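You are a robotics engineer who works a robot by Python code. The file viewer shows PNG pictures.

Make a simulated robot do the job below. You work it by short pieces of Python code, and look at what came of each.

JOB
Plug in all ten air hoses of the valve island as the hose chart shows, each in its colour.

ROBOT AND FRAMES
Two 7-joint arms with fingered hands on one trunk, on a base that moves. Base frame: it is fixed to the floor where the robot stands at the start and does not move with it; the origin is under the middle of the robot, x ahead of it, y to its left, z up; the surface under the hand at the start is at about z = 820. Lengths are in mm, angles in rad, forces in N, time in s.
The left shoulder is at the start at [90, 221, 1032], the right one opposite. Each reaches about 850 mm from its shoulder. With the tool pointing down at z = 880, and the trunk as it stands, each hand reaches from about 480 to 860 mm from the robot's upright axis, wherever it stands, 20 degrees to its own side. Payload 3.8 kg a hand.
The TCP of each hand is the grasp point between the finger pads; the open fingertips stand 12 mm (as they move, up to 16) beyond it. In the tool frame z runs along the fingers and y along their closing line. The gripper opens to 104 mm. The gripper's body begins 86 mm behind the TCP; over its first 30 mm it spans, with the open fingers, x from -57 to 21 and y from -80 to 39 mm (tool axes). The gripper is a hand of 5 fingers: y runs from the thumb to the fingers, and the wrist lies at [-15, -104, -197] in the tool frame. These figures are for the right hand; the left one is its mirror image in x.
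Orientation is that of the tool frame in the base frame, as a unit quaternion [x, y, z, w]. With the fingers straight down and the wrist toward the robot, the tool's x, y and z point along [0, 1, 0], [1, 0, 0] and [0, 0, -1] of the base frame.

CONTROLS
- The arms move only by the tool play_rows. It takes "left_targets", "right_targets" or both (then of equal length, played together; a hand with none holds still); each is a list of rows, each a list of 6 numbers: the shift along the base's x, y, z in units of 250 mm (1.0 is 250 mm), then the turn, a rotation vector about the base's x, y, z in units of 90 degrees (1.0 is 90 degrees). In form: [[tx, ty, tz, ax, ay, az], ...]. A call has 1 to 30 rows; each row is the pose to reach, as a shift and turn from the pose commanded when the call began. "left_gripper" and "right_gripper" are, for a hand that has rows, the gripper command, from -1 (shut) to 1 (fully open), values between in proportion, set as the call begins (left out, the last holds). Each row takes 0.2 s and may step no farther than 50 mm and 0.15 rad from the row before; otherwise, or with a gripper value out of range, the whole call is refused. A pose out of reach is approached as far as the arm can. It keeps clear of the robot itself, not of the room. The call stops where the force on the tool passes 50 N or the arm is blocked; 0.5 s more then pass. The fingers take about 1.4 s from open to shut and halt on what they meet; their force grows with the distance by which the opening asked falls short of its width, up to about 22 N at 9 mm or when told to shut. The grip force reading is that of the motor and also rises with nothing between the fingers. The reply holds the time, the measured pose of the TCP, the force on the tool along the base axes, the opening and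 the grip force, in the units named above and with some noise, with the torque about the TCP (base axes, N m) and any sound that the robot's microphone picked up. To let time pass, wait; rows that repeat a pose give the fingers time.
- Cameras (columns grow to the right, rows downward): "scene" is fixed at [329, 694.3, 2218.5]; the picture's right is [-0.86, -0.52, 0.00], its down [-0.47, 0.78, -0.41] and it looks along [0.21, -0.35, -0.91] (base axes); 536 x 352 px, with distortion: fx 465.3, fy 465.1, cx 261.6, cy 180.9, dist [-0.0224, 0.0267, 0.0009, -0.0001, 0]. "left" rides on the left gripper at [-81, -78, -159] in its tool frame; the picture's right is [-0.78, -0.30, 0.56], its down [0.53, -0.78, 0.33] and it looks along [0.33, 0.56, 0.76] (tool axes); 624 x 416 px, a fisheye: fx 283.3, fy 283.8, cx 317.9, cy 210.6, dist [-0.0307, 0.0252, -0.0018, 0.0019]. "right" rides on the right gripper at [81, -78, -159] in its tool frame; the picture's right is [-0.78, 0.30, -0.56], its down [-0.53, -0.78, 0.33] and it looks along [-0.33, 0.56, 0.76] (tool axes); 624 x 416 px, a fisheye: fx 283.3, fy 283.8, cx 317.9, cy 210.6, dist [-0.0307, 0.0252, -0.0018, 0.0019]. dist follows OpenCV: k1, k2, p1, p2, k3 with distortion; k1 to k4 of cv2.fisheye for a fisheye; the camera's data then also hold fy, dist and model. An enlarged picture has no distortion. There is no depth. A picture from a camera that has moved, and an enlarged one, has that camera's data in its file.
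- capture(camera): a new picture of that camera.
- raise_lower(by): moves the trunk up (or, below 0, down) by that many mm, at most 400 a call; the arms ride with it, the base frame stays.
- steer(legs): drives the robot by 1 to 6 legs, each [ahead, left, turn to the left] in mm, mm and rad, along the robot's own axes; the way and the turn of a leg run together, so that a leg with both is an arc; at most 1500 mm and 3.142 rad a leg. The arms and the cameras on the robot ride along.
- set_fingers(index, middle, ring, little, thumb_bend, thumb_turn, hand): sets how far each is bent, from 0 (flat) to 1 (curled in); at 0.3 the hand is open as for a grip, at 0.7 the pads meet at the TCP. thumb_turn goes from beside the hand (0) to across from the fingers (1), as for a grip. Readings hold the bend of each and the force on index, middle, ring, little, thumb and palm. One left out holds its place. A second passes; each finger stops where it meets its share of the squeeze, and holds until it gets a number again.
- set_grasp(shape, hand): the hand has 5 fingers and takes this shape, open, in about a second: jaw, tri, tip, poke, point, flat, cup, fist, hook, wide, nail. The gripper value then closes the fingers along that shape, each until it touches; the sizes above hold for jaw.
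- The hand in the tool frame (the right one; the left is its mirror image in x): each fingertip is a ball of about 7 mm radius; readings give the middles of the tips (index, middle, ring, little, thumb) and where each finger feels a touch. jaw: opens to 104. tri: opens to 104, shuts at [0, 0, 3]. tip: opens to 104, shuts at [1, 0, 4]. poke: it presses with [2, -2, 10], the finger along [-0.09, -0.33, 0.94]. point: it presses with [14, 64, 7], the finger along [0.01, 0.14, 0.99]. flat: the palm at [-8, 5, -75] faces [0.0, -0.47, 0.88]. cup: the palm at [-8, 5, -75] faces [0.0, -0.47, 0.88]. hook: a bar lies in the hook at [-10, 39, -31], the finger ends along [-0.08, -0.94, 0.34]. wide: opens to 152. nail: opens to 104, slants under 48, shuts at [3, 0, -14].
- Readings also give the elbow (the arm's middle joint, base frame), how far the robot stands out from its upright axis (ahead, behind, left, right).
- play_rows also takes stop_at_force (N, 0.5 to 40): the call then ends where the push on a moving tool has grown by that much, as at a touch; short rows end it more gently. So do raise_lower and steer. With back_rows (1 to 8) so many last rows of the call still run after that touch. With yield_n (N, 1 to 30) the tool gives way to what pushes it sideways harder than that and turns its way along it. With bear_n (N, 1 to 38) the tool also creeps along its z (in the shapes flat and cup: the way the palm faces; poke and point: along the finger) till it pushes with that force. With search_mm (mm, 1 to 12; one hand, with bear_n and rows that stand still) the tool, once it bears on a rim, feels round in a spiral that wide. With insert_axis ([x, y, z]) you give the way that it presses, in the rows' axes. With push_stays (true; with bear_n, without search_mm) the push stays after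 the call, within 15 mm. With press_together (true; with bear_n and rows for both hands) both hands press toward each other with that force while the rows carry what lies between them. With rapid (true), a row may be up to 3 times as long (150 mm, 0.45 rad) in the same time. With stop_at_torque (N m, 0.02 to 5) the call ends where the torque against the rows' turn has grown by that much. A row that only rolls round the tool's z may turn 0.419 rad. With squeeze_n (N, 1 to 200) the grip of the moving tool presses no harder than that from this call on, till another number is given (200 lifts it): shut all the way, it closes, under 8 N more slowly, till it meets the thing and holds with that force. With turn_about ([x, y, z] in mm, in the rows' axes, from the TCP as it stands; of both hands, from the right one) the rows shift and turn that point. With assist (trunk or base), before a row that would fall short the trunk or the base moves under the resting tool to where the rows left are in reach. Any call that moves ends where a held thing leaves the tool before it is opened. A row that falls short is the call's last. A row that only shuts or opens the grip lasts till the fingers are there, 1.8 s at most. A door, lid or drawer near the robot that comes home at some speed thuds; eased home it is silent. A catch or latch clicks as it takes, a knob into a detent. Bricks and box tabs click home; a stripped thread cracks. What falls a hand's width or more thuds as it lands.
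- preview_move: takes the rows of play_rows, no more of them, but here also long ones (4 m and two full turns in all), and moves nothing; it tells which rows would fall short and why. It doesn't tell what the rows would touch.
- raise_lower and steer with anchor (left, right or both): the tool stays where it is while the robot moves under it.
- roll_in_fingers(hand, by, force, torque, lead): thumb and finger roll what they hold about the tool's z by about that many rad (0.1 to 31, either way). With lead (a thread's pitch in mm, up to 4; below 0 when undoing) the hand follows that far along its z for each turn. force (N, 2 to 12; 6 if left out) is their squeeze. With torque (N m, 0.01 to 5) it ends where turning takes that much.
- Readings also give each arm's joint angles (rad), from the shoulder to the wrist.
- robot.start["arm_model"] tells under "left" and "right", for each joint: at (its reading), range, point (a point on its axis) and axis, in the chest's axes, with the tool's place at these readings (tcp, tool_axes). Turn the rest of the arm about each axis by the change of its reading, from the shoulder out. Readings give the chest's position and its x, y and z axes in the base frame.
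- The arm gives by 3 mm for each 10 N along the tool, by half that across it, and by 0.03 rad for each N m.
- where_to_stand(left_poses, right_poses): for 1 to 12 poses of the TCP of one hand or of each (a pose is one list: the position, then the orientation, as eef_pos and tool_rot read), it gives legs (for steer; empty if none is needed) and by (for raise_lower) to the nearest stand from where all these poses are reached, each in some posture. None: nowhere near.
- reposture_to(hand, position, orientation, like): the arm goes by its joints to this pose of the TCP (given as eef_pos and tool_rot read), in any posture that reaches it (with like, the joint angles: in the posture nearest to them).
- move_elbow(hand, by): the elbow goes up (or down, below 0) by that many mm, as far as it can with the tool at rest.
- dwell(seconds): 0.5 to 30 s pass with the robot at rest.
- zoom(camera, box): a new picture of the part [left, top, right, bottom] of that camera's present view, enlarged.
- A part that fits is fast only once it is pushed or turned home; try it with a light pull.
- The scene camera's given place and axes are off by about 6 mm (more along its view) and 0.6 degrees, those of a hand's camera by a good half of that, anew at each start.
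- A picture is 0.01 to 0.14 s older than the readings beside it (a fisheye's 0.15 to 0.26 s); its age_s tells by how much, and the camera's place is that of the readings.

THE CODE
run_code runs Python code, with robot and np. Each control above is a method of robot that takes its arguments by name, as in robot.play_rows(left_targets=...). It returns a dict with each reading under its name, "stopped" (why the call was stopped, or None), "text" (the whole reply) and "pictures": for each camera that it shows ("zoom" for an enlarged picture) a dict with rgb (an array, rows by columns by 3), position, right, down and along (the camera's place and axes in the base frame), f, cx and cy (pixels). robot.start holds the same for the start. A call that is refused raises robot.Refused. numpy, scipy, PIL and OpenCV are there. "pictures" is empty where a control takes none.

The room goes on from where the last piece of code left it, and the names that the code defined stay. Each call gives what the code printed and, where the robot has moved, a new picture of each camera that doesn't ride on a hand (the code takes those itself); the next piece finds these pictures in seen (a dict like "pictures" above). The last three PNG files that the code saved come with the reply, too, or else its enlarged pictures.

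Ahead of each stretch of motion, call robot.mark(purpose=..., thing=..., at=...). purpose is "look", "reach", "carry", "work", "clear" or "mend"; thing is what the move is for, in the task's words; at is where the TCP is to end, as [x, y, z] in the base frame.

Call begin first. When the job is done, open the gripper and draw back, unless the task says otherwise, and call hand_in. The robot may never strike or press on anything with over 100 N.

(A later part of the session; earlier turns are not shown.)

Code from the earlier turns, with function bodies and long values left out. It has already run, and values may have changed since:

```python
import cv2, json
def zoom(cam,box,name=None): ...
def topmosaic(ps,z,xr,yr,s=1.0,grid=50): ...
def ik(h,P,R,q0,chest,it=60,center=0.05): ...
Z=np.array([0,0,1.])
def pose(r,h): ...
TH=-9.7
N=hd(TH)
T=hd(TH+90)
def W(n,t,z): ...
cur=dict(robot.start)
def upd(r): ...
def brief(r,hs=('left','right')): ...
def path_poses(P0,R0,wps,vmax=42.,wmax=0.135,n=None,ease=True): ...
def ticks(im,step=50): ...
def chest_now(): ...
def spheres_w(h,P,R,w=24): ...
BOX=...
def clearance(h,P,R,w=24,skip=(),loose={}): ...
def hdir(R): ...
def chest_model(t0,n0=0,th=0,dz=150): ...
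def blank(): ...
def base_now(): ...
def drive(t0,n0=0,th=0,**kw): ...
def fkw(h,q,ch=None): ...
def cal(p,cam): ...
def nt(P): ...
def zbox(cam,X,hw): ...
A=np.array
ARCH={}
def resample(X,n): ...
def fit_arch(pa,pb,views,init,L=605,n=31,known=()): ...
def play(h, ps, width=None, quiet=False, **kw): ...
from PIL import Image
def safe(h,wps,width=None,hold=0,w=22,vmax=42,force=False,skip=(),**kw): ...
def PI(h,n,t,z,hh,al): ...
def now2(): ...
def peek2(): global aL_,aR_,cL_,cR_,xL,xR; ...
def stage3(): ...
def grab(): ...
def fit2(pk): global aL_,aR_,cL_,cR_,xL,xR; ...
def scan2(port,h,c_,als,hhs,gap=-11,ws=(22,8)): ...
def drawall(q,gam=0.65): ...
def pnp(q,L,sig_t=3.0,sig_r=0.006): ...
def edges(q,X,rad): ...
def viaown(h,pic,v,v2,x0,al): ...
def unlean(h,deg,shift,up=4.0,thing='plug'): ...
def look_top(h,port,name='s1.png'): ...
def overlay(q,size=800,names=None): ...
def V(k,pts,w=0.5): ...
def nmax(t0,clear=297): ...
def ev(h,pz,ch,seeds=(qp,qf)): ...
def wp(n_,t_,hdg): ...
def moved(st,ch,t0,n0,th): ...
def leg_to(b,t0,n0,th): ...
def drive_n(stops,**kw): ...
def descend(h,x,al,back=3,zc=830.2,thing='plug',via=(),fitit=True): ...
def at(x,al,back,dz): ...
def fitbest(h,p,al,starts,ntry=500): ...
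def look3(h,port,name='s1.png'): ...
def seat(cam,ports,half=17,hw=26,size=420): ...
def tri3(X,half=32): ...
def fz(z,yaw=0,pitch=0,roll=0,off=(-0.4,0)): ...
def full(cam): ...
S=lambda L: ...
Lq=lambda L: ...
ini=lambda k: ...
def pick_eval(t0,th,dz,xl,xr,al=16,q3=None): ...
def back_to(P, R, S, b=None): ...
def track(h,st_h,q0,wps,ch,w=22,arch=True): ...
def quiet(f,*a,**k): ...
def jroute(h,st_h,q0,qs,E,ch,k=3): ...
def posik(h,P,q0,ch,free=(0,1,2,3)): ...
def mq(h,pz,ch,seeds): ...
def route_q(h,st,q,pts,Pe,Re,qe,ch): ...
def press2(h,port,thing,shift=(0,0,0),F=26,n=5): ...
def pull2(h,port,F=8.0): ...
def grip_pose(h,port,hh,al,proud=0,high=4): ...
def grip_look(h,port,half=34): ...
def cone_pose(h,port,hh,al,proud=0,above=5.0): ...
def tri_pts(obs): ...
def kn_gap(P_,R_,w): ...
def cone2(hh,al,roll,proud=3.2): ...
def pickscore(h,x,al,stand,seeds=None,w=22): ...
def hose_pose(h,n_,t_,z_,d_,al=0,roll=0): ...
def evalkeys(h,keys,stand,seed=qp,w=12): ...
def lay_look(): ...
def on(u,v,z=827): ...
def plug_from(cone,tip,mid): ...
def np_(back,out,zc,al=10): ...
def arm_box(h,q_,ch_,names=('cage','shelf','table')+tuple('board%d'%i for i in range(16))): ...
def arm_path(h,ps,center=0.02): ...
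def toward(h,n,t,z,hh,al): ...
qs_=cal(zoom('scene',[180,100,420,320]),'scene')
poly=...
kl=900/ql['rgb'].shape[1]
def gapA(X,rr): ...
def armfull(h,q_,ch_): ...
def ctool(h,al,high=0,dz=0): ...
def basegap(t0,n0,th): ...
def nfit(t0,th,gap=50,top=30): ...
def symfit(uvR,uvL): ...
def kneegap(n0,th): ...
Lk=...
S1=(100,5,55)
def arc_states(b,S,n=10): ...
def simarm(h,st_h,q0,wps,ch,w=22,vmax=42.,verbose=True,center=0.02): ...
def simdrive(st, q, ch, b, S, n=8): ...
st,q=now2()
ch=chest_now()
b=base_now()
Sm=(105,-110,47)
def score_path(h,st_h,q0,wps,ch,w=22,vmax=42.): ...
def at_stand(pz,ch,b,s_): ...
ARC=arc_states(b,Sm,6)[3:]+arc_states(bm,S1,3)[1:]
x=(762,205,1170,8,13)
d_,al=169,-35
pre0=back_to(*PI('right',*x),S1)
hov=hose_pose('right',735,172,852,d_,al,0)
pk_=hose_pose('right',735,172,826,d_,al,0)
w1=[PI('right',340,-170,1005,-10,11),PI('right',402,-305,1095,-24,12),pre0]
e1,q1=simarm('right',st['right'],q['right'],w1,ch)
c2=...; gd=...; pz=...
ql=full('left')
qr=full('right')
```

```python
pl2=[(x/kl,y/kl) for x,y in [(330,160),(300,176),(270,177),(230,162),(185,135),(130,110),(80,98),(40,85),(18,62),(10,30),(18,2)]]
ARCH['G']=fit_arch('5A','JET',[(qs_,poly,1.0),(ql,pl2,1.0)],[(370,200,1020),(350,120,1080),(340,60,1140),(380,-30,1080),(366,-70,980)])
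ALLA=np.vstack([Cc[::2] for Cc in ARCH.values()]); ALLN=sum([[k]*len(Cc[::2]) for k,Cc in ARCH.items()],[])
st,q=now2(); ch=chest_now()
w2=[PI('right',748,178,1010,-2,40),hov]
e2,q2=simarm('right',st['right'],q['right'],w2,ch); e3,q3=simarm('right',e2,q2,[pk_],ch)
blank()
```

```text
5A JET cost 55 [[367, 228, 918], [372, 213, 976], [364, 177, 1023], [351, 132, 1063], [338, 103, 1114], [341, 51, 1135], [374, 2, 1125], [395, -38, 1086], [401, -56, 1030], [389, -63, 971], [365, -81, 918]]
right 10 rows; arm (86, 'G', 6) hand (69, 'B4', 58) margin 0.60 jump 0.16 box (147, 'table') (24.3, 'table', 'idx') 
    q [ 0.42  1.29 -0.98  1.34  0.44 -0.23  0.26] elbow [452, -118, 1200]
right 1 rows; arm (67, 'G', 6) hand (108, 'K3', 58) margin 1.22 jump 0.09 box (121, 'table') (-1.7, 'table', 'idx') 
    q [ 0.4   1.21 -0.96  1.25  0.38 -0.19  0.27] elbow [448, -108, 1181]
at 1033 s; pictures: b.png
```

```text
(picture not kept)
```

```python
robot.mark(purpose='reach',thing='red hose',at=[float(v) for v in pk_[0]])
r=safe('right',w2,hold=1); print(nt(cur['right_elbow']),cur['trunk travel left (down, up)'])
def hoselook(X):
    p_=zbox('right',X,70); P,R=pose(cur,'right'); x0,y0=X[0]-60,X[1]-60
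    im=topmosaic([p_],823,(x0,x0+120),(y0,y0+120),5,grid=20)
    for i in (0,4):
        X_=P+R@A(cur['right_fingertips'][i]); print(nt(X_)); cv2.circle(im,(int((y0+120-X_[1])*5),int((x0+120-X_[0])*5)),35,(0,0,255),1)
    Image.fromarray(np.hstack([im,cv2.resize(p_['rgb'],(600,600))])).save('s1.png'); return p_
X0=np.r_[np.round(W(735,172,0)[:2],-1),823]; print(X0); p_=hoselook(X0)
```

```text
other (522, 'cam', 'idx', 8) | fixed [(24.3, 'table', 'idx', 9), (99.4, 'wall', 'curl', 9), (107.6, 'PY2', 'cam', 9)] | arches [(69, 'B4', 'cam', [496, 160, 1078], 3), (70, 'K3', 'cam', [495, 172, 1008], 5)] | 11 rows every row is in reach
t 1035.9 stopped None
  right pos [762.6, 41.5, 841.2] F [-0.5, -1.0, 0.2] w 21.7 ff [0.1, 0.1, 0.0, 0.1, 0.0, 0.0] q [0.42, 1.29, -0.98, 1.34, 0.42, -0.22, 0.28]
  > right joints allow a turn about the tool's z of: [3.316, 0.0]
  > stops so far: 4
[453, -117, 1199] [-363.0, 93.0]
[750.  50. 823.]
[739, 188, 850]
[730, 153, 851]
at 1036 s; pictures: scene, s1.png
```

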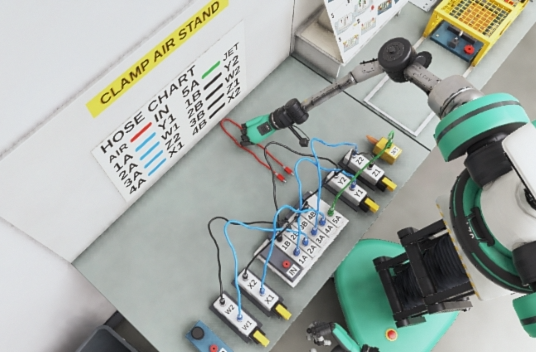

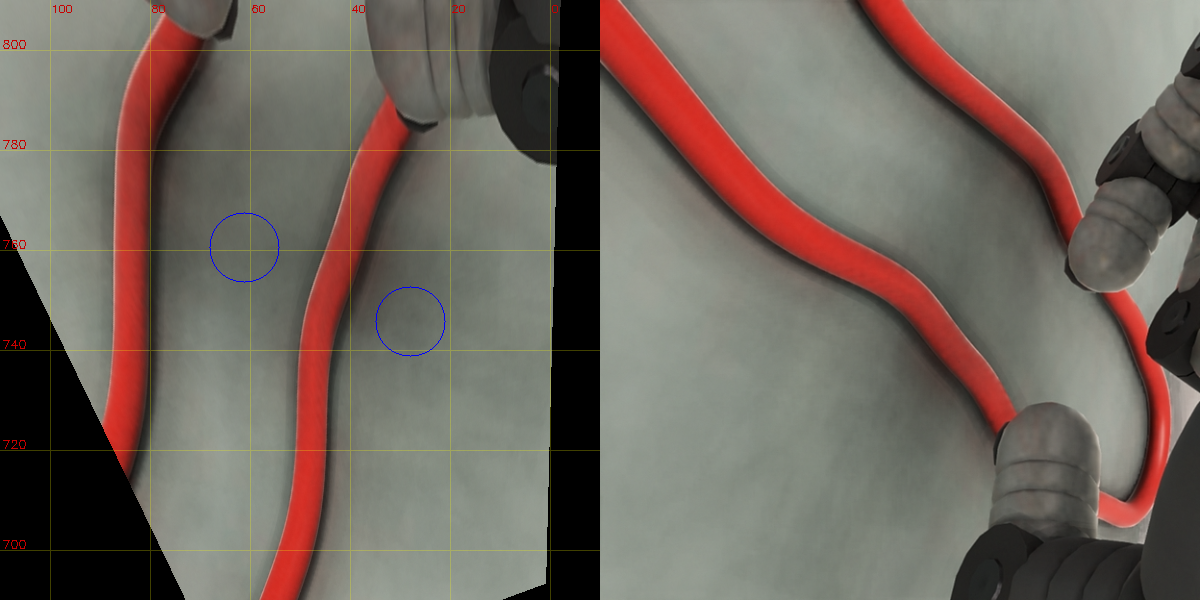

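```python
P,R=pose(cur,'right'); dzz=P[2]-pk_[0][2]; print(dzz)
Pk=P-[0,0,dzz]
ps=path_poses(P,R,[(Pk+[0,0,9],R)],vmax=6,ease=False)+[(Pk+[0,0,z],R) for z in (5,2,-0.5)]
r=play('right',ps,width=13,stop_at_force=3)
Image.fromarray(np.hstack([grab()['right']['rgb'],zbox('right',X0,60)['rgb']])).save('s1.png')
P,R=pose(cur,'right')
for i in (0,4): print((P+R@A(cur['right_fingertips'][i])).round(1))
```

```text
25.930551769488375
t 1037.9 stopped stopped in row 6 (right hand): the force on the tool changed by as much as was asked; the commanded pose now lies on the row's line, as far along as the tool got
  right pos [764.3, 41.7, 818.3] F [0.8, -1.0, 1.7] w 13.6 ff [1.0, 0.1, 0.1, 0.0, 0.8, 0.0] q [0.39, 1.22, -0.96, 1.26, 0.37, -0.19, 0.28]
  > right_touch: [[7.4, 9.4, -6.8], -, -, -, [7.7, -9.7, -7.9]]
  > right joints allow a turn about the tool's z of: [2.967, 0.0]
  > stops so far: 4
  > stopped in row 6 (right hand): the force on the tool changed by as much as was asked; the commanded pose now lies on the row's line, as far along as the tool got
[759.9  58.9 828.5]
[749.5  32.4 829.2]
at 1038 s; pictures: scene, s1.png
```

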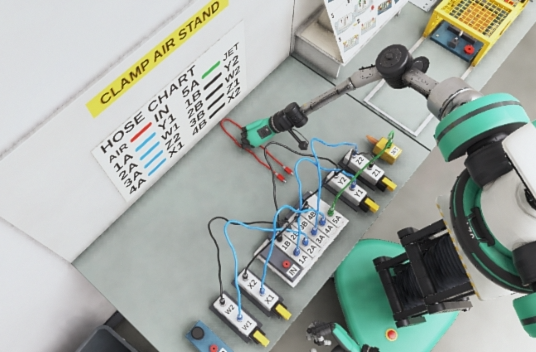

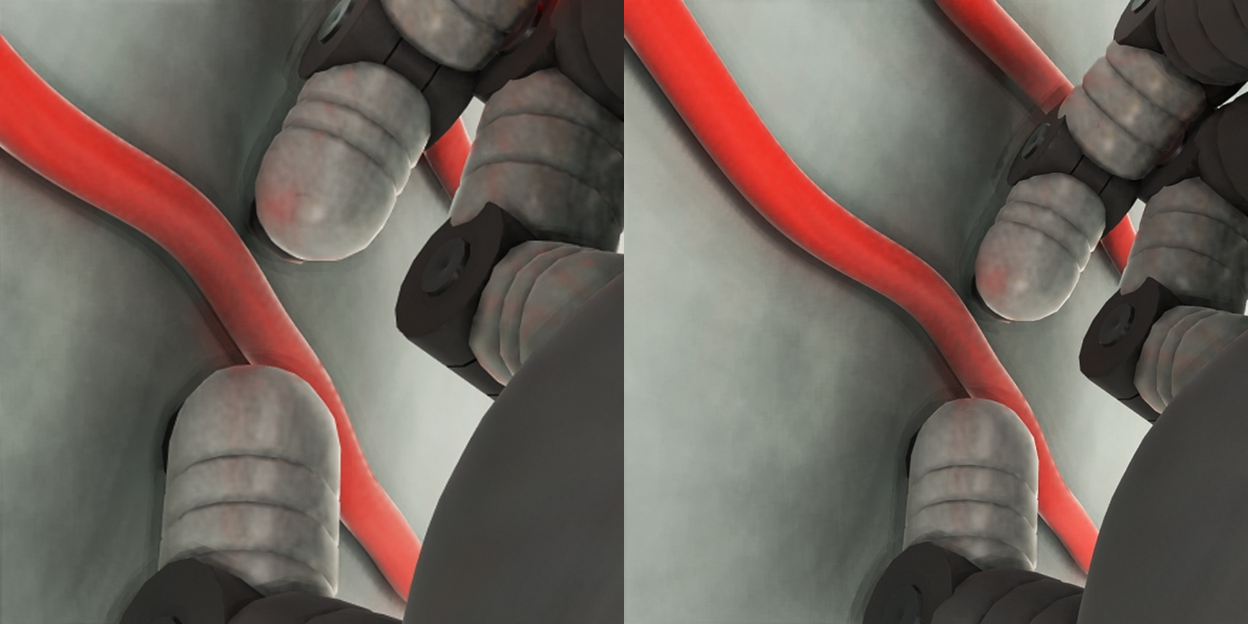

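```python
r=upd(robot.play_rows(right_targets=[[0,0,0,0,0,0]]*6,right_gripper=-1,bear_n=3,insert_axis=[0,0,-1])); brief(r,['right']); print(cur['right_finger_force'],cur['right_fingertips'])
Image.fromarray(np.hstack([grab()['right']['rgb'],zbox('right',X0,25)['rgb']])).save('s1.png')
```

```text
t 1039.7 stopped None
  right pos [762.7, 42.4, 819.1] F [-0.6, 0.6, 2.5] w 0.1 ff [1.7, 0.0, 0.1, 0.0, 0.2, 0.0] q [0.4, 1.23, -0.96, 1.27, 0.38, -0.19, 0.28]
  > left_mean force: [-0.15, -0.24, -0.03]
  > right_mean force: [0.21, 1.03, 3.47]
  > right_touch: [[7.8, 1.3, -6.2], -, -, -, -]
  > right joints allow a turn about the tool's z of: [2.967, 0.0]
  > stops so far: 4
21.5 [[4.7, 6.4, -13.3], [-7.8, -3.8, -51.6], [-25.2, -7.6, -59.2], [-35.7, -7.8, -65.5], [2.1, -9.6, -14.3]]
at 1040 s; pictures: scene, s1.png
```

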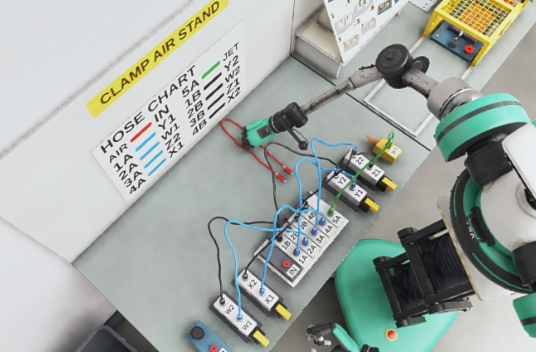

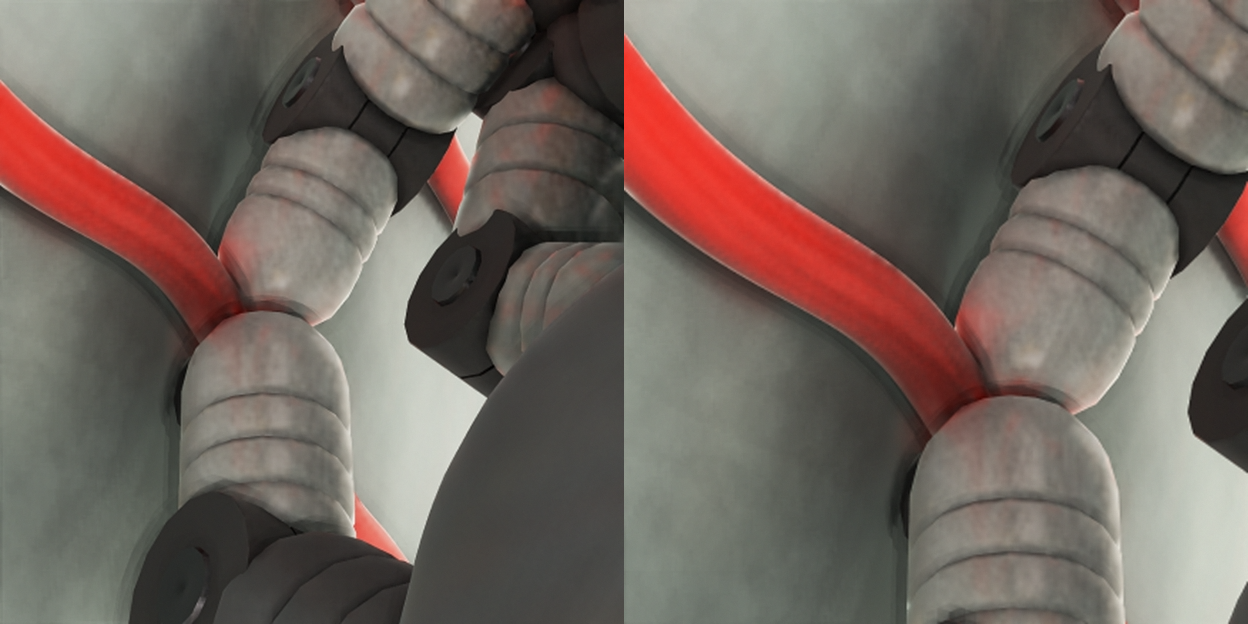

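```python
robot.mark(purpose='carry',thing='red hose out from behind the arches',at=[float(v) for v in W(745,200,1330)])
r=upd(robot.play_rows(right_targets=[[0,0,z/250,0,0,0] for z in (4,10,18,26)])); brief(r,['right']); print(cur['right_finger_force'])
Image.fromarray(np.hstack([grab()['right']['rgb'],zbox('right',X0,60)['rgb']])).save('s1.png')
```

```text
t 1041.0 stopped None
  right pos [764.3, 41.3, 844.1] F [-0.3, 0.3, -0.2] w 0.1 ff [0.0, 0.0, 0.0, 0.0, 0.0, 0.0] q [0.42, 1.3, -0.98, 1.35, 0.43, -0.22, 0.27]
  > right joints allow a turn about the tool's z of: [3.491, 0.0]
  > stops so far: 4
9.8
at 1041 s; pictures: scene, s1.png
```

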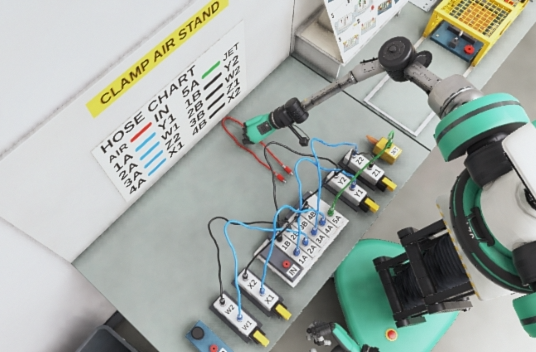

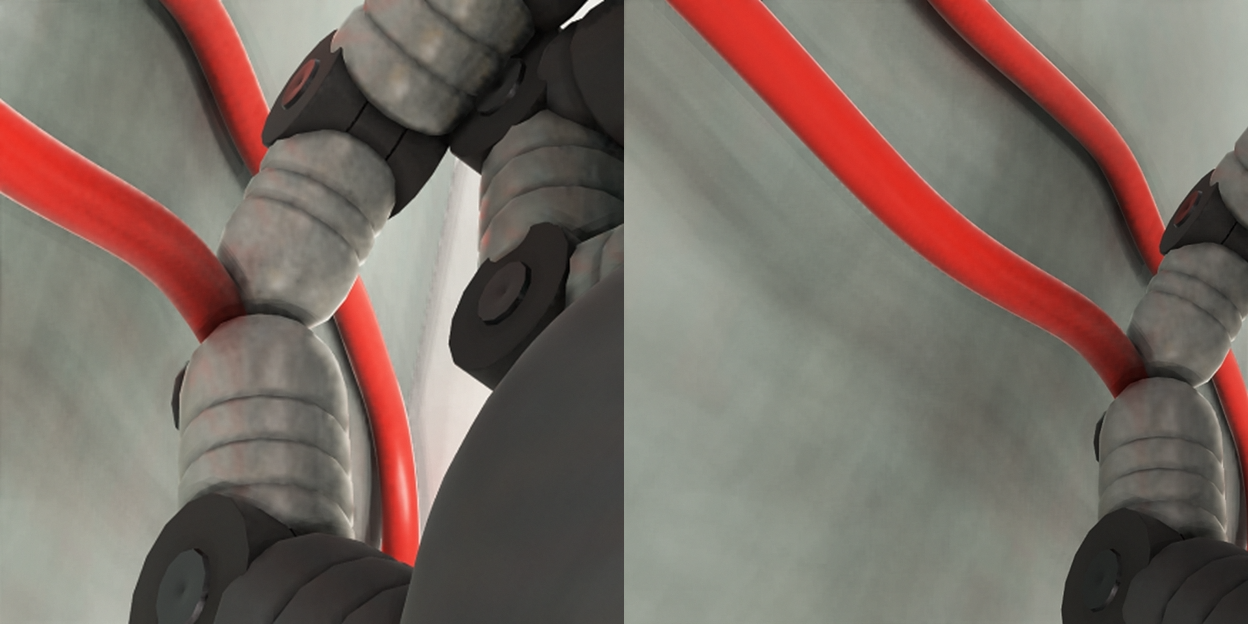

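```python
st,q=now2(); ch=chest_now(); b=base_now()
chU=(chest_model(104,9,55.2,320)[0]-chest_model(104,9,55.2,234)[0]+ch[0],ch[1]); print(chU[0]-ch[0],chest_model(104,9,55.2,320)[1][2,0],ch[1][2,0])
def tryposes(h,L,ch_,seeds):
    o=[]
    for pz in L:
        best=None
        for sd in seeds:
            q_,e_,m,pts=ik(h,*pz,sd,ch_,it=50,center=0.02); v=min(m,q_[3]-0.2) if e_<2 else -e_/100
            if best is None or v>best[0]: best=(round(float(v),2),q_.round(2).tolist(),nt(pts[3]))
        o.append(best)
    return o
seeds=[q['right'],[1.6,1.6,-1.7,1.5,-0.6,0.5,0.9],[2.0,0.8,-1.5,1.5,0.5,1.0,0.0]]
for al in (55,45,35):
  for hh in (0,25,50):
    print(al,hh,tryposes('right',[PI('right',735,215,1310,hh,al),PI('right',710,420,1320,hh+10,al)],chU,seeds))
blank()
```

```text
[-22.14219093 -22.53205719  91.16      ] 0.12915328534683343 -0.0245
55 0 [(0.93, [1.06, 1.4, -0.68, 1.53, 1.37, -1.07, -0.74], [451, -139, 1369]), (0.81, [1.5, 0.8, -1.01, 1.01, 1.24, -1.09, -0.87], [461, 39, 1379])]
55 25 [(0.93, [1.83, 1.42, -1.55, 1.29, -1.16, 1.08, 1.69], [451, -137, 1401]), (0.45, [1.77, 0.75, -1.52, 0.65, -1.08, 1.11, 1.53], [454, 53, 1425])]
55 50 [(0.58, [1.95, 1.21, -1.78, 0.84, -0.76, 1.42, 1.08], [464, -82, 1423]), (-0.46, [1.77, 0.51, -1.52, 0.09, -0.83, 1.56, 0.93], [423, 118, 1433])]
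45 0 [(0.84, [0.83, 1.49, -0.55, 1.68, 1.22, -0.91, -0.66], [441, -161, 1375]), (1.01, [1.39, 0.87, -0.96, 1.21, 1.06, -0.99, -0.79], [465, 16, 1359])]
45 25 [(1.04, [1.68, 1.53, -1.44, 1.46, -1.21, 0.88, 1.65], [439, -166, 1391]), (0.77, [1.73, 0.93, -1.52, 0.97, -1.14, 0.87, 1.56], [467, 3, 1413])]
45 50 [(0.76, [1.91, 1.36, -1.72, 1.05, -0.74, 1.25, 1.0], [456, -122, 1407]), (-0.17, [1.74, 0.5, -1.46, 0.03, -0.8, 1.48, 0.77], [423, 120, 1428])]
35 0 [(0.72, [0.6, 1.59, -0.44, 1.8, 1.02, -0.74, -0.49], [432, -179, 1393]), (1.09, [1.25, 0.9, -0.86, 1.36, 0.84, -0.92, -0.73], [464, 2, 1335])]
35 25 [(0.91, [1.56, 1.62, -1.39, 1.6, -1.22, 0.66, 1.58], [426, -190, 1389]), (0.98, [1.34, 0.98, -0.96, 1.18, 1.62, -0.83, -1.54], [468, -16, 1355])]
35 50 [(0.91, [1.68, 1.48, -1.5, 1.2, -0.68, 1.09, 0.86], [446, -151, 1390]), (0.35, [1.54, 0.76, -1.02, 0.55, 2.08, -1.28, -2.32], [458, 51, 1387])]
at 1041 s; pictures: b.png
```

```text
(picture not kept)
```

```python
wl=[PI('right',748,180,1040,-9,55),PI('right',745,205,1290,-2,52)]
e1,q1=simarm('right',st['right'],q['right'],wl,ch,vmax=30)
for B_ in [(715,400,1320,8,50),(715,450,1320,10,48)]:
    e2,q2=simarm('right',e1,q1,[PI('right',*B_)],ch)
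    for S2 in [(520,-110,20),(560,-110,20),(500,-110,30),(560,-130,30),(600,-100,12)]:
        pz,c2=at_stand(e2,ch,b,S2); out=[]
        for hh in (10,30,50):
            e3,q3,g3,m3,j3,z3=score_path('right',pz,q2,[PI('right',560,735,1350,hh,48),PI('right',335,760,1370,hh+10,48)],c2)
            e4,q4,g4,m4,j4,z4=score_path('right',e3,q3,[PI('right',350,740,1320,hh+10,48),PI('right',305,560,1230,hh,45)],c2)
            out.append('hh%d m %.2f %.2f j %.2f ez %d g %d'%(hh,m3,m4,max(j3,j4),max(z3,z4),min(g3,g4)))
        print('   ',S2,nt(pz[0]),out)
blank()
```

```text
right 17 rows; arm (99, 'G', 6) hand (57, 'B4', 58) margin 0.78 jump 0.12 box (165, 'table') (42.9, 'table', 'idx') 
    q [ 1.08  1.45 -0.53  1.58  1.35 -1.23 -0.74] elbow [464, -126, 1290]
right 7 rows; arm (109, 'G', 3) hand (241, 'B3', 58) margin 0.66 jump 0.12 box (275, 'board8') (107.8, 'wall', 'curl') 
    q [ 1.47  0.84 -0.73  1.21  1.04 -1.32 -0.82] elbow [483, 47, 1290]
    (520, -110, 20) [638, 354, 1320] ['hh10 m 0.51 0.04 j 0.20 ez 1346 g 127', 'hh30 m 0.16 0.16 j 0.51 ez 1395 g 114', 'hh50 m -1.00 -1.00 j 1.06 ez 1556 g 147']
    (560, -110, 20) [638, 394, 1320] ['hh10 m 0.62 -1.00 j 0.17 ez 1330 g 140', 'hh30 m 0.51 0.13 j 0.24 ez 1357 g 131', 'hh50 m -1.00 0.32 j 0.99 ez 1369 g 123']
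    (500, -110, 30) [655, 466, 1320] ['hh10 m 0.58 -1.00 j 0.16 ez 1325 g 105', 'hh30 m 0.63 0.05 j 0.19 ez 1339 g 96', 'hh50 m -1.00 -1.00 j 1.08 ez 1557 g 133']
    (560, -130, 30) [635, 526, 1320] ['hh10 m 0.56 -1.00 j 0.22 ez 1315 g 137', 'hh30 m 0.59 0.07 j 0.28 ez 1355 g 130', 'hh50 m -1.00 0.27 j 1.09 ez 1385 g 109']
    (600, -100, 12) [617, 332, 1320] ['hh10 m 0.55 0.02 j 0.20 ez 1335 g 140', 'hh30 m 0.45 0.18 j 0.32 ez 1363 g 132', 'hh50 m -1.00 0.39 j 0.98 ez 1365 g 127']
right 8 rows; arm (108, 'G', 3) hand (235, 'B3', 58) margin 0.68 jump 0.13 box (274, 'board8') (107.5, 'wall', 'curl') 
    q [ 1.53  0.7  -0.77  1.05  0.99 -1.25 -0.89] elbow [472, 87, 1300]
    (520, -110, 20) [666, 395, 1320] ['hh10 m 0.51 0.04 j 0.20 ez 1345 g 125', 'hh30 m -1.00 -1.00 j 1.19 ez 1559 g 156', 'hh50 m -1.00 -1.00 j 1.15 ez 1558 g 156']
    (560, -110, 20) [666, 435, 1320] ['hh10 m 0.61 -1.00 j 0.17 ez 1329 g 138', 'hh30 m 0.52 0.13 j 0.23 ez 1355 g 129', 'hh50 m -1.00 -1.00 j 1.08 ez 1557 g 169']
    (500, -110, 30) [676, 512, 1320] ['hh10 m 0.57 -1.00 j 0.16 ez 1325 g 104', 'hh30 m 0.61 0.05 j 0.19 ez 1339 g 95', 'hh50 m -1.00 -1.00 j 1.08 ez 1558 g 153']
    (560, -130, 30) [656, 572, 1320] ['hh10 m 0.55 -1.00 j 0.23 ez 1316 g 136', 'hh30 m 0.57 0.07 j 0.29 ez 1360 g 129', 'hh50 m -1.00 0.27 j 1.19 ez 1372 g 107']
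    (600, -100, 12) [651, 368, 1320] ['hh10 m 0.57 0.02 j 0.18 ez 1333 g 140', 'hh30 m 0.45 0.18 j 0.31 ez 1360 g 132', 'hh50 m -1.00 -1.00 j 1.08 ez 1555 g 179']
at 1041 s; pictures: b.png
```

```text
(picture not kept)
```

```python
ps=path_poses(*pose(cur,'right'),wl,vmax=26,wmax=0.1); k_=int(np.argmax([p[0][2]>1075 for p in ps]))
r=play('right',ps[:k_+1])
def hanglook(X,hs=70,hl=90):
    a=cal(zoom('scene',[160,40,360,240]),'scene'); l_=zbox('left',X,hl); r_=grab()['right']
    Image.fromarray(np.hstack([cv2.resize(a['rgb'],(int(620*a['rgb'].shape[1]/a['rgb'].shape[0]),620)),cv2.resize(l_['rgb'],(620,620)),cv2.resize(r_['rgb'],(620,620))])).save('s1.png'); return a,l_
a_,l_=hanglook(W(700,200,950),hl=50)
```

```text
t 1043.7 stopped None
  right pos [767.8, 54.3, 1087.0] F [-0.2, -0.7, -0.4] w 0.1 ff [0.0, 0.0, 0.1, 0.0, 0.0, 0.0] q [0.7, 1.7, -0.85, 1.73, 1.29, -0.57, -0.41]
  > right joints allow a turn about the tool's z of: [0.0, -2.618]
  > stops so far: 4
at 1045 s; pictures: scene
```

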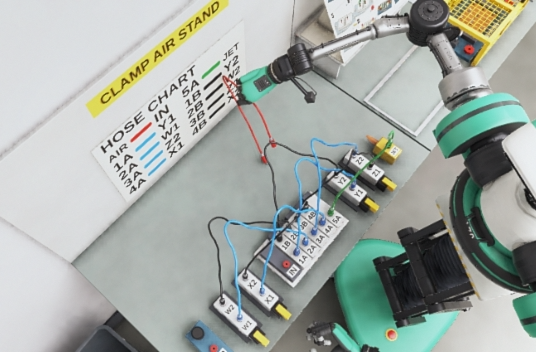

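```python
def hanglook(X,box=[190,50,330,190],hl=90):
    a=cal(zoom('scene',box),'scene'); l_=zbox('left',X,hl); r_=zoom('right',[130,120,430,400])
    f_=lambda im:cv2.resize(im,(int(600*im.shape[1]/im.shape[0]),600),interpolation=cv2.INTER_CUBIC)
    Image.fromarray(ticks(f_(a['rgb']))).save('s1.png'); Image.fromarray(np.hstack([ticks(f_(l_['rgb'])),f_(r_['rgb'])])).save('s2.png'); return a,l_
a_,l_=hanglook(W(700,200,950),hl=50); print(a_['rgb'].shape,nt(cur['right_eef_pos']))
```

```text
(351, 536, 3) [748, 183, 1087]
at 1045 s; pictures: s1.png, s2.png
```

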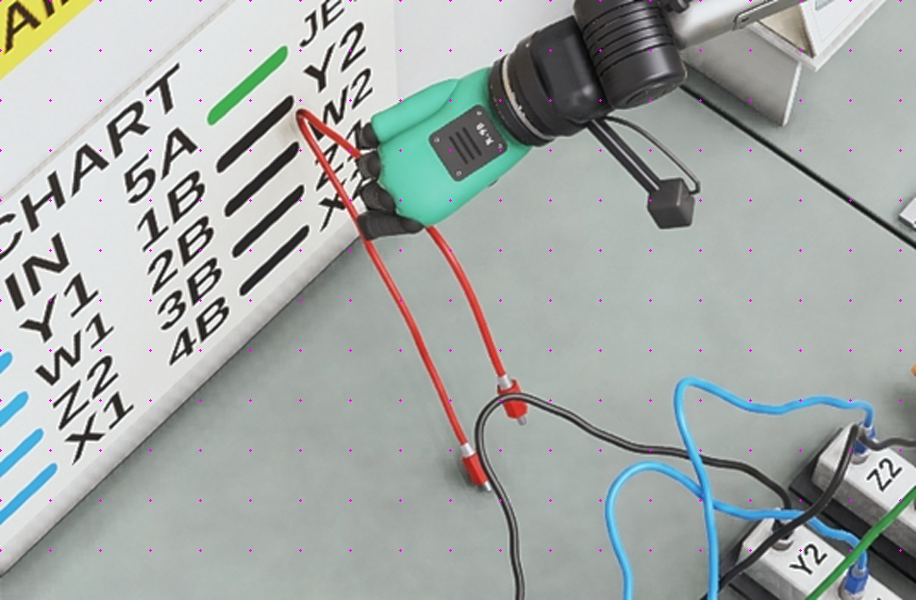

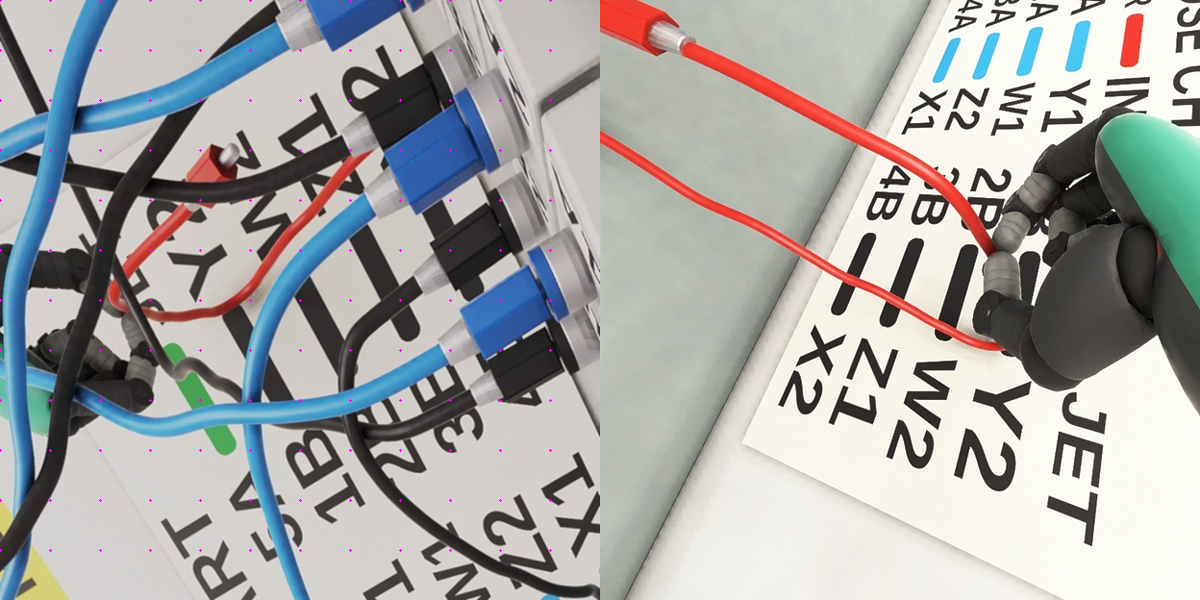

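```python
P,R=pose(cur,'right')
ps=path_poses(P,R,[PI('right',748,182,1200,-8,54),PI('right',742,190,1275,-5,52)],vmax=24,wmax=0.1)
r=play('right',ps+[ps[-1]]*3)
a_,l_=hanglook(W(720,200,1050),box=[170,20,370,200],hl=70); print(nt(cur['right_eef_pos']))
```

```text
t 1047.7 stopped None
  right pos [762.2, 62.3, 1275.6] F [-0.2, 0.4, 0.1] w 0.1 ff [0.0, 0.1, 0.0, 0.0, 0.0, 0.0] q [0.92, 1.56, -0.46, 1.65, 1.38, -1.14, -0.65]
  > left_mean force: [0.31, 0.29, 0.43]
  > right_mean force: [-0.19, 0.05, -0.4]
  > right joints allow a turn about the tool's z of: [2.094, -2.443]
  > stops so far: 4
[741, 190, 1276]
at 1050 s; pictures: scene, s1.png, s2.png
```

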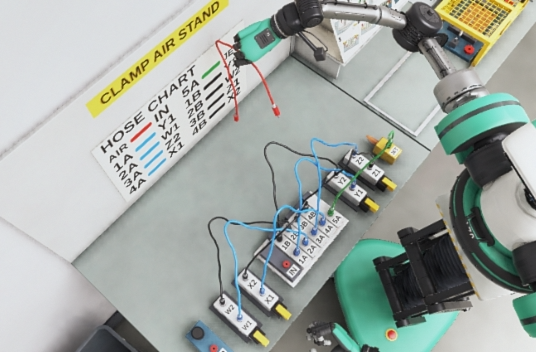

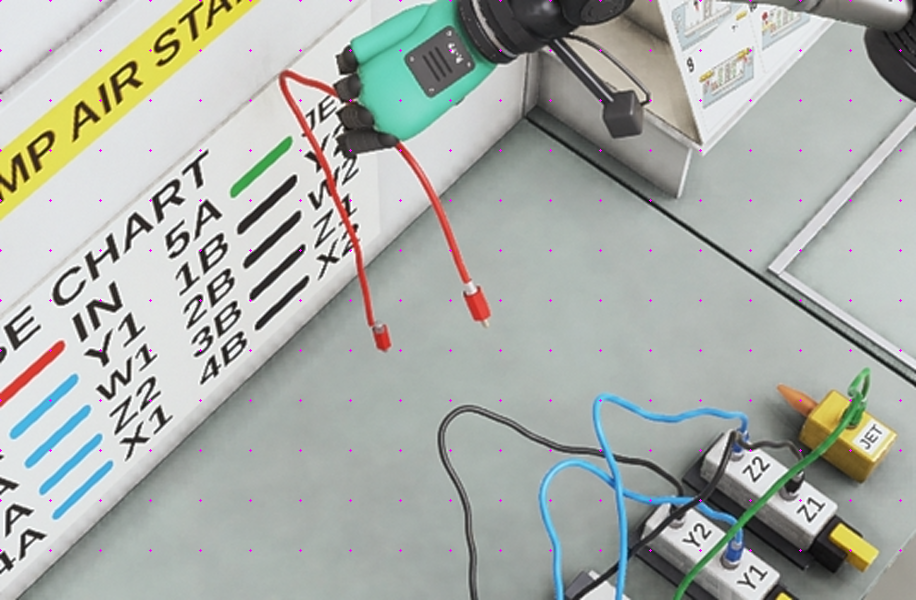

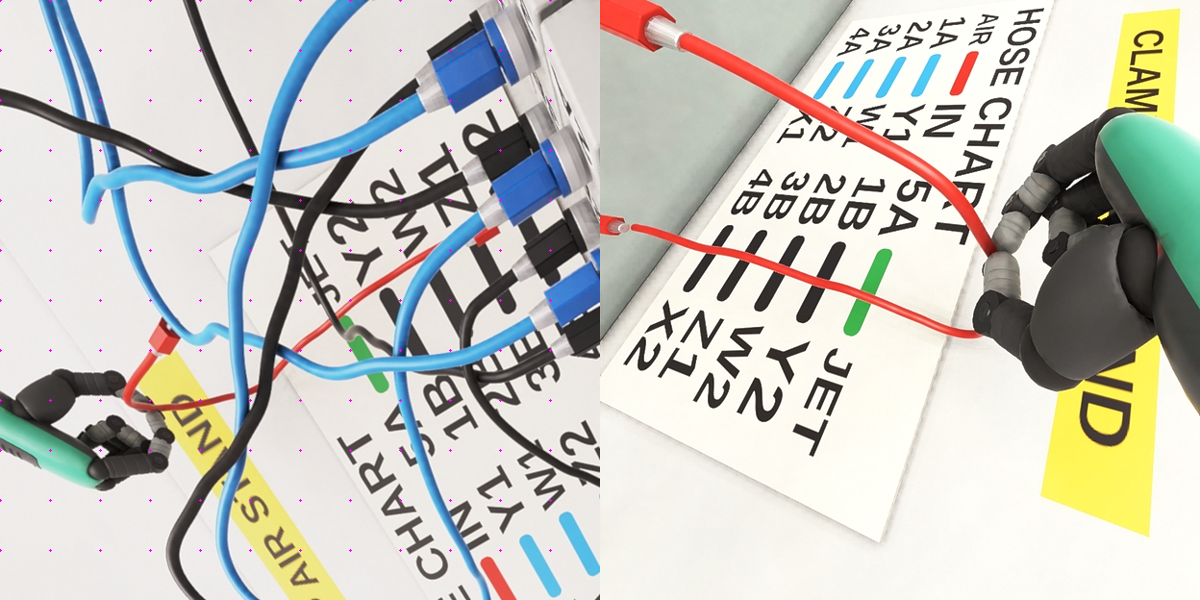

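```python
ks=600/a_['rgb'].shape[0]
sc=cal(zoom('scene',[215,78,305,137]),'scene'); rr_=cal(zoom('right',[20,70,230,280]),'right')
k1=900/sc['rgb'].shape[1]; k2=900/rr_['rgb'].shape[1]
Image.fromarray(ticks(cv2.resize(sc['rgb'],None,fx=k1,fy=k1,interpolation=cv2.INTER_CUBIC))).save('s1.png')
Image.fromarray(ticks(cv2.resize(rr_['rgb'],None,fx=k2,fy=k2,interpolation=cv2.INTER_CUBIC))).save('s2.png')
```

```text
at 1053 s; pictures: s1.png, s2.png
```

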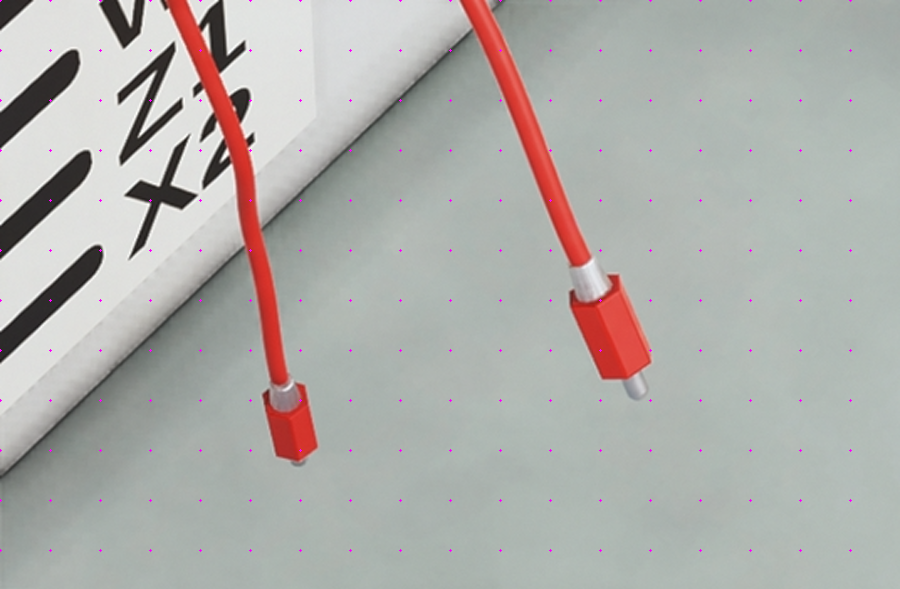

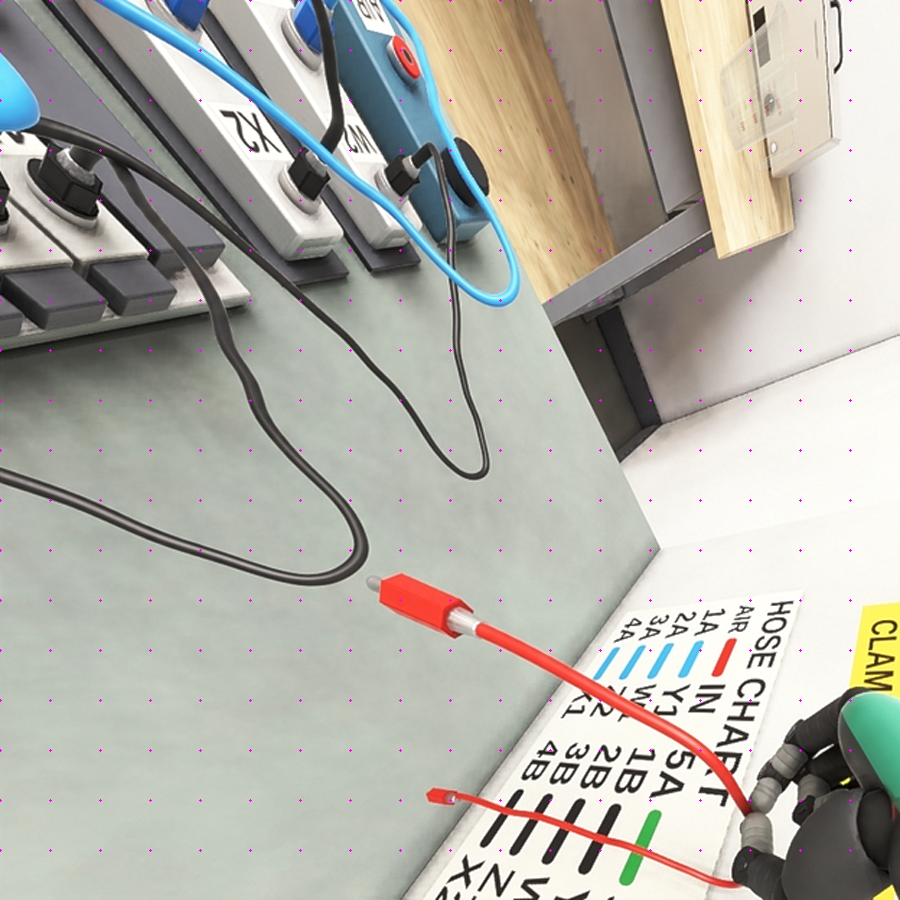

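```python
def t2(a,b_): return tri_pts([(sc,A(a)/k1),(rr_,A(b_)/k2)])
Ac=t2((280,381),(456,798)); At=t2((299,463),(424,795)); Bc=t2((581,263),(477,629)); Bt=t2((640,397),(367,581))
P,R=pose(cur,'right')
for nm,c_,t_ in (('long',Ac,At),('short',Bc,Bt)):
    d=t_-c_; print(nm,nt(c_),nt(t_),'len',round(np.linalg.norm(d),1),'tilt',round(np.degrees(np.arccos(-d[2]/np.linalg.norm(d)))),'rel',np.subtract(nt(t_),nt(P)))
blank()
```

```text
long [765, 180, 966] [764, 177, 915] len 51.1 tilt 4 rel [  23  -13 -361]
short [623, 206, 1192] [599, 208, 1155] len 44.2 tilt 33 rel [-142   18 -121]
at 1053 s; pictures: b.png
```

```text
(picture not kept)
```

```python
st,q=now2(); ch=chest_now(); b=base_now(); P,R=st['right']
HA=R.T@(At-P); HB=R.T@(Bt-P); HBc=R.T@(Bc-P)
B_=PI('right',722,420,1290,6,51)
e2,q2=simarm('right',st['right'],q['right'],[B_],ch)
for S2 in [(540,-130,20),(560,-130,26),(520,-130,26),(560,-150,20),(600,-130,20),(520,-150,15)]:
    pz,c2=at_stand(e2,ch,b,S2); out=[]
    e3,q3,g3,m3,j3,z3=score_path('right',pz,q2,[PI('right',640,640,1295,10,50),PI('right',500,750,1305,20,50),PI('right',335,765,1300,28,50)],c2)
    out.append('D m %.2f j %.2f ez %d g %d'%(m3,j3,z3,g3))
    for E_ in [(400,540,1215,25,27),(340,620,1200,60,28),(380,580,1215,40,30)]:
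        e4,q4,g4,m4,j4,z4=score_path('right',e3,q3,[PI('right',342,752,1240,28,50),PI('right',*E_)],c2); out.append('E m %.2f j %.2f ez %d g %d'%(m4,j4,z4,g4))
    lm=[o[0] for o in tryposes('left',list(Lk.values()),c2,[[0.3,0.65,-0.8,1.65,-0.7,-0.3,0.05]])]
    print(S2,nt(pz[0]),out,lm,'left',nt(at_stand(st['left'],ch,b,S2)[0][0]))
blank()
```

```text
right 7 rows; arm (97, 'K4', 7) hand (218, 'B3', 58) margin 0.67 jump 0.18 box (269, 'board7') (110.4, 'wall', 'curl') 
    q [ 1.41  0.77 -0.67  1.15  0.94 -1.29 -0.81] elbow [478, 67, 1275]
(540, -130, 20) [635, 386, 1290] ['D m -1.00 j 0.34 ez 1364 g 160', 'E m 0.32 j 1.49 ez 1232 g 77', 'E m 0.56 j 1.49 ez 1230 g 85', 'E m 0.45 j 1.49 ez 1232 g 90'] [0.99, 0.62, 0.85, 0.4, 0.73] left [295, 832, 948]
(560, -130, 26) [647, 487, 1290] ['D m 0.60 j 0.17 ez 1318 g 123', 'E m 0.23 j 0.27 ez 1336 g 77', 'E m 0.45 j 0.31 ez 1245 g 85', 'E m 0.35 j 0.24 ez 1281 g 90'] [0.86, 0.69, 0.68, 0.2, 0.55] left [262, 895, 948]
(520, -130, 26) [647, 447, 1290] ['D m 0.34 j 0.21 ez 1349 g 129', 'E m 0.24 j 0.19 ez 1288 g 77', 'E m 0.49 j 0.28 ez 1249 g 85', 'E m 0.38 j 0.19 ez 1250 g 90'] [0.9, 0.73, 0.74, 0.32, 0.66] left [262, 855, 948]
(560, -150, 20) [615, 406, 1290] ['D m -1.00 j 0.43 ez 1381 g 183', 'E m -1.00 j 1.37 ez 1569 g 999', 'E m -1.00 j 1.37 ez 1569 g 999', 'E m -1.00 j 1.37 ez 1569 g 999'] [0.92, 0.68, 0.75, 0.27, 0.63] left [275, 852, 948]
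(600, -130, 20) [635, 446, 1290] ['D m 0.31 j 0.26 ez 1351 g 137', 'E m 0.30 j 0.31 ez 1323 g 77', 'E m 0.50 j 0.28 ez 1239 g 85', 'E m 0.41 j 0.23 ez 1241 g 90'] [0.91, 0.59, 0.74, 0.21, 0.56] left [295, 892, 948]
(520, -150, 15) [598, 300, 1290] ['D m -1.00 j 0.40 ez 1382 g 177', 'E m -1.00 j 1.48 ez 1573 g 999', 'E m -1.00 j 1.48 ez 1573 g 999', 'E m -1.00 j 1.48 ez 1573 g 999'] [1.05, 0.64, 0.93, 0.5, 0.8] left [299, 774, 948]
at 1053 s; pictures: b.png
```

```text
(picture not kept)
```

```python
def hosepts(P_,R_):
    # rough hanging hose in the world for a hand pose of about the present tilt
    d=hdir(R_); l=np.cross(Z,d); f_=lambda a,b_,z:P_+d*a+l*b_+Z*z
    return resample([f_(-143,5,-121),f_(-118,5,-84),f_(-60,0,-5),f_(0,0,8),f_(95,0,-45),f_(70,-5,-180),f_(24,-10,-361)],30)
def hosegap(P_,R_):
    X=hosepts(P_,R_); g=gapA(X,np.full(len(X),8.))
    Q=np.c_[X@N,X@T,X[:,2]]; fx=min((round(float((np.linalg.norm(np.maximum(np.maximum(A(b_[0::2])-Q,Q-A(b_[1::2])),0),axis=1)-8).min())),n) for n,b_ in BOX.items() if n!='wall')
    return g,fx
S2=(530,-110,26); B_=PI('right',724,470,1295,8,51)
ps=path_poses(*st['right'],[PI('right',735,300,1290,0,52),B_],vmax=26); print(min(hosegap(*p) for p in ps))
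e2,q2=simarm('right',st['right'],q['right'],[PI('right',735,300,1290,0,52),B_],ch,vmax=26)
s2,c2=simdrive({'left':st['left'],'right':e2},{'left':q['left'],'right':q2},ch,b,S2,6)
print([hosegap(*at_stand(e2,ch,b,s_)[0])[0] for s_ in arc_states(b,S2,6)]); print(np.degrees(np.arctan2(*hdir(s2['right'][1])[1::-1]))-TH)
w3=[PI('right',650,680,1305,0,50),PI('right',510,765,1310,15,50),PI('right',335,765,1300,28,50)]
e3,q3=simarm('right',s2['right'],q2,w3,c2,vmax=26); ps=path_poses(*s2['right'],w3,vmax=26); print(min(hosegap(*p) for p in ps),min(hosegap(*p)[1] for p in ps))
blank()
```

```text
((97, 'K3', 0), (89, 'table'))
right 13 rows; arm (99, 'K4', 7) hand (226, 'B3', 58) margin 0.65 jump 0.13 box (270, 'board7') (109.1, 'wall', 'curl') 
    q [ 1.55  0.61 -0.76  0.89  0.95 -1.22 -0.9 ] elbow [463, 112, 1302]
   [104.   9.  55.] base 56 [([188, 588, 948], (337, 'B1'), (159, 'B1'), (97.0, 'Xarm')), ([724, 470, 1295], (100, 'K4'), (239, 'B3'), (127.2, 'wall'))]
   [170. -26.  50.] base 114 [([193, 637, 948], (337, 'B1'), (161, 'B1'), (98.0, 'Warm')), ([718, 474, 1295], (90, 'K4'), (237, 'B1'), (133.1, 'wall'))]
   [239. -55.  46.] base 175 [([203, 685, 948], (342, 'B2'), (153, 'B2'), (91.0, 'Warm')), ([712, 478, 1295], (89, 'K4'), (229, 'B1'), (138.7, 'wall'))]
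   [309. -78.  41.] base 236 [([217, 732, 948], (336, 'B2'), (152, 'B2'), (93.0, 'Warm')), ([706, 483, 1295], (100, 'K4'), (222, 'B1'), (143.9, 'wall'))]
   [382. -95.  36.] base 284 [([235, 778, 948], (337, 'B2'), (157, 'B2'), (107.7, 'Warm')), ([701, 488, 1295], (119, 'K4'), (218, 'B1'), (147.1, 'wall'))]
   [ 456. -106.   31.] base 249 [([257, 822, 948], (343, 'B2'), (171, 'B2'), (96.7, 'AIR')), ([697, 494, 1295], (144, 'K4'), (217, 'B1'), (149.5, 'wall'))]
   [ 530. -110.   26.] base 220 [([282, 865, 948], (355, 'B2'), (192, 'B2'), (96.8, 'AIR')), ([693, 500, 1295], (155, 'K2'), (218, 'B1'), (151.3, 'wall'))]
[(120, 'K1', 29), (113, 'K1', 29), (107, 'K1', 29), (100, 'K1', 29), (94, 'K1', 29), (89, 'K1', 29), (83, 'K1', 29)]
-21.250144712900454
right 22 rows; arm (127, 'K2', 7) hand (219, 'B1', 58) margin 0.53 jump 0.11 box (398, 'table') (154.5, 'wall', 'curl') 
    q [ 1.49  0.53 -0.95  1.8   1.32 -1.27 -0.64] elbow [291, 342, 1282]
((81, 'K1', 29), (107, 'table')) (41, 'knob')
at 1053 s; pictures: b.png
```

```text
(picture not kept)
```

```python
robot.mark(purpose='carry',thing='red hose to AIR',at=[float(v) for v in w3[-1][0]])
r=safe('right',[PI('right',735,300,1290,0,52),B_],vmax=28,w=4)
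if not r['stopped']: r=drive(*S2)
a_,l_=hanglook(W(700,480,1050),box=[40,90,260,290],hl=70); print(nt(cur['right_eef_pos']),nt(cur['left_eef_pos']),cur['trunk travel left (down, up)'])
```

```text
other (523, 'arm', 'curl', 11) | fixed [(109.1, 'wall', 'curl', 0), (375.9, 'board15', 'thumb', 0), (376.2, 'board14', 'thumb', 0)] | arches [(107, 'K4', 'arm', [411, 139, 1151], 9), (130, 'G', 'arm', [376, -1, 1123], 4)] | 12 rows every row is in reach
t 1056.9 stopped None
  right pos [793.8, 340.8, 1295.0] F [0.0, 0.6, -0.4] w 0.1 ff [0.1, 0.0, 0.0, 0.0, 0.0, 0.0] q [1.52, 0.59, -0.69, 0.89, 0.89, -1.24, -0.92]
  > right joints allow a turn about the tool's z of: [2.269, -0.349]
  > stops so far: 4
t 1060.5 stopped None
  left pos [417.4, 808.7, 948.6] F [0.6, 0.1, -0.5] w 20.5 ff [0.0, 0.0, 0.0, 0.0, 0.0, 0.1] q [0.16, 0.87, -0.73, 1.88, -0.73, -0.02, 0.04]
  right pos [763.8, 381.3, 1294.7] F [-0.1, 0.2, -0.1] w 0.1 ff [0.1, 0.0, 0.0, 0.0, 0.0, 0.0] q [1.52, 0.59, -0.69, 0.89, 0.89, -1.24, -0.92]
  > stops so far: 4
base n,t,th -116.2 535.4 26.32
[689, 505, 1295] [275, 867, 949] [-366.0, 91.0]
at 1062 s; pictures: scene, s1.png, s2.png
```

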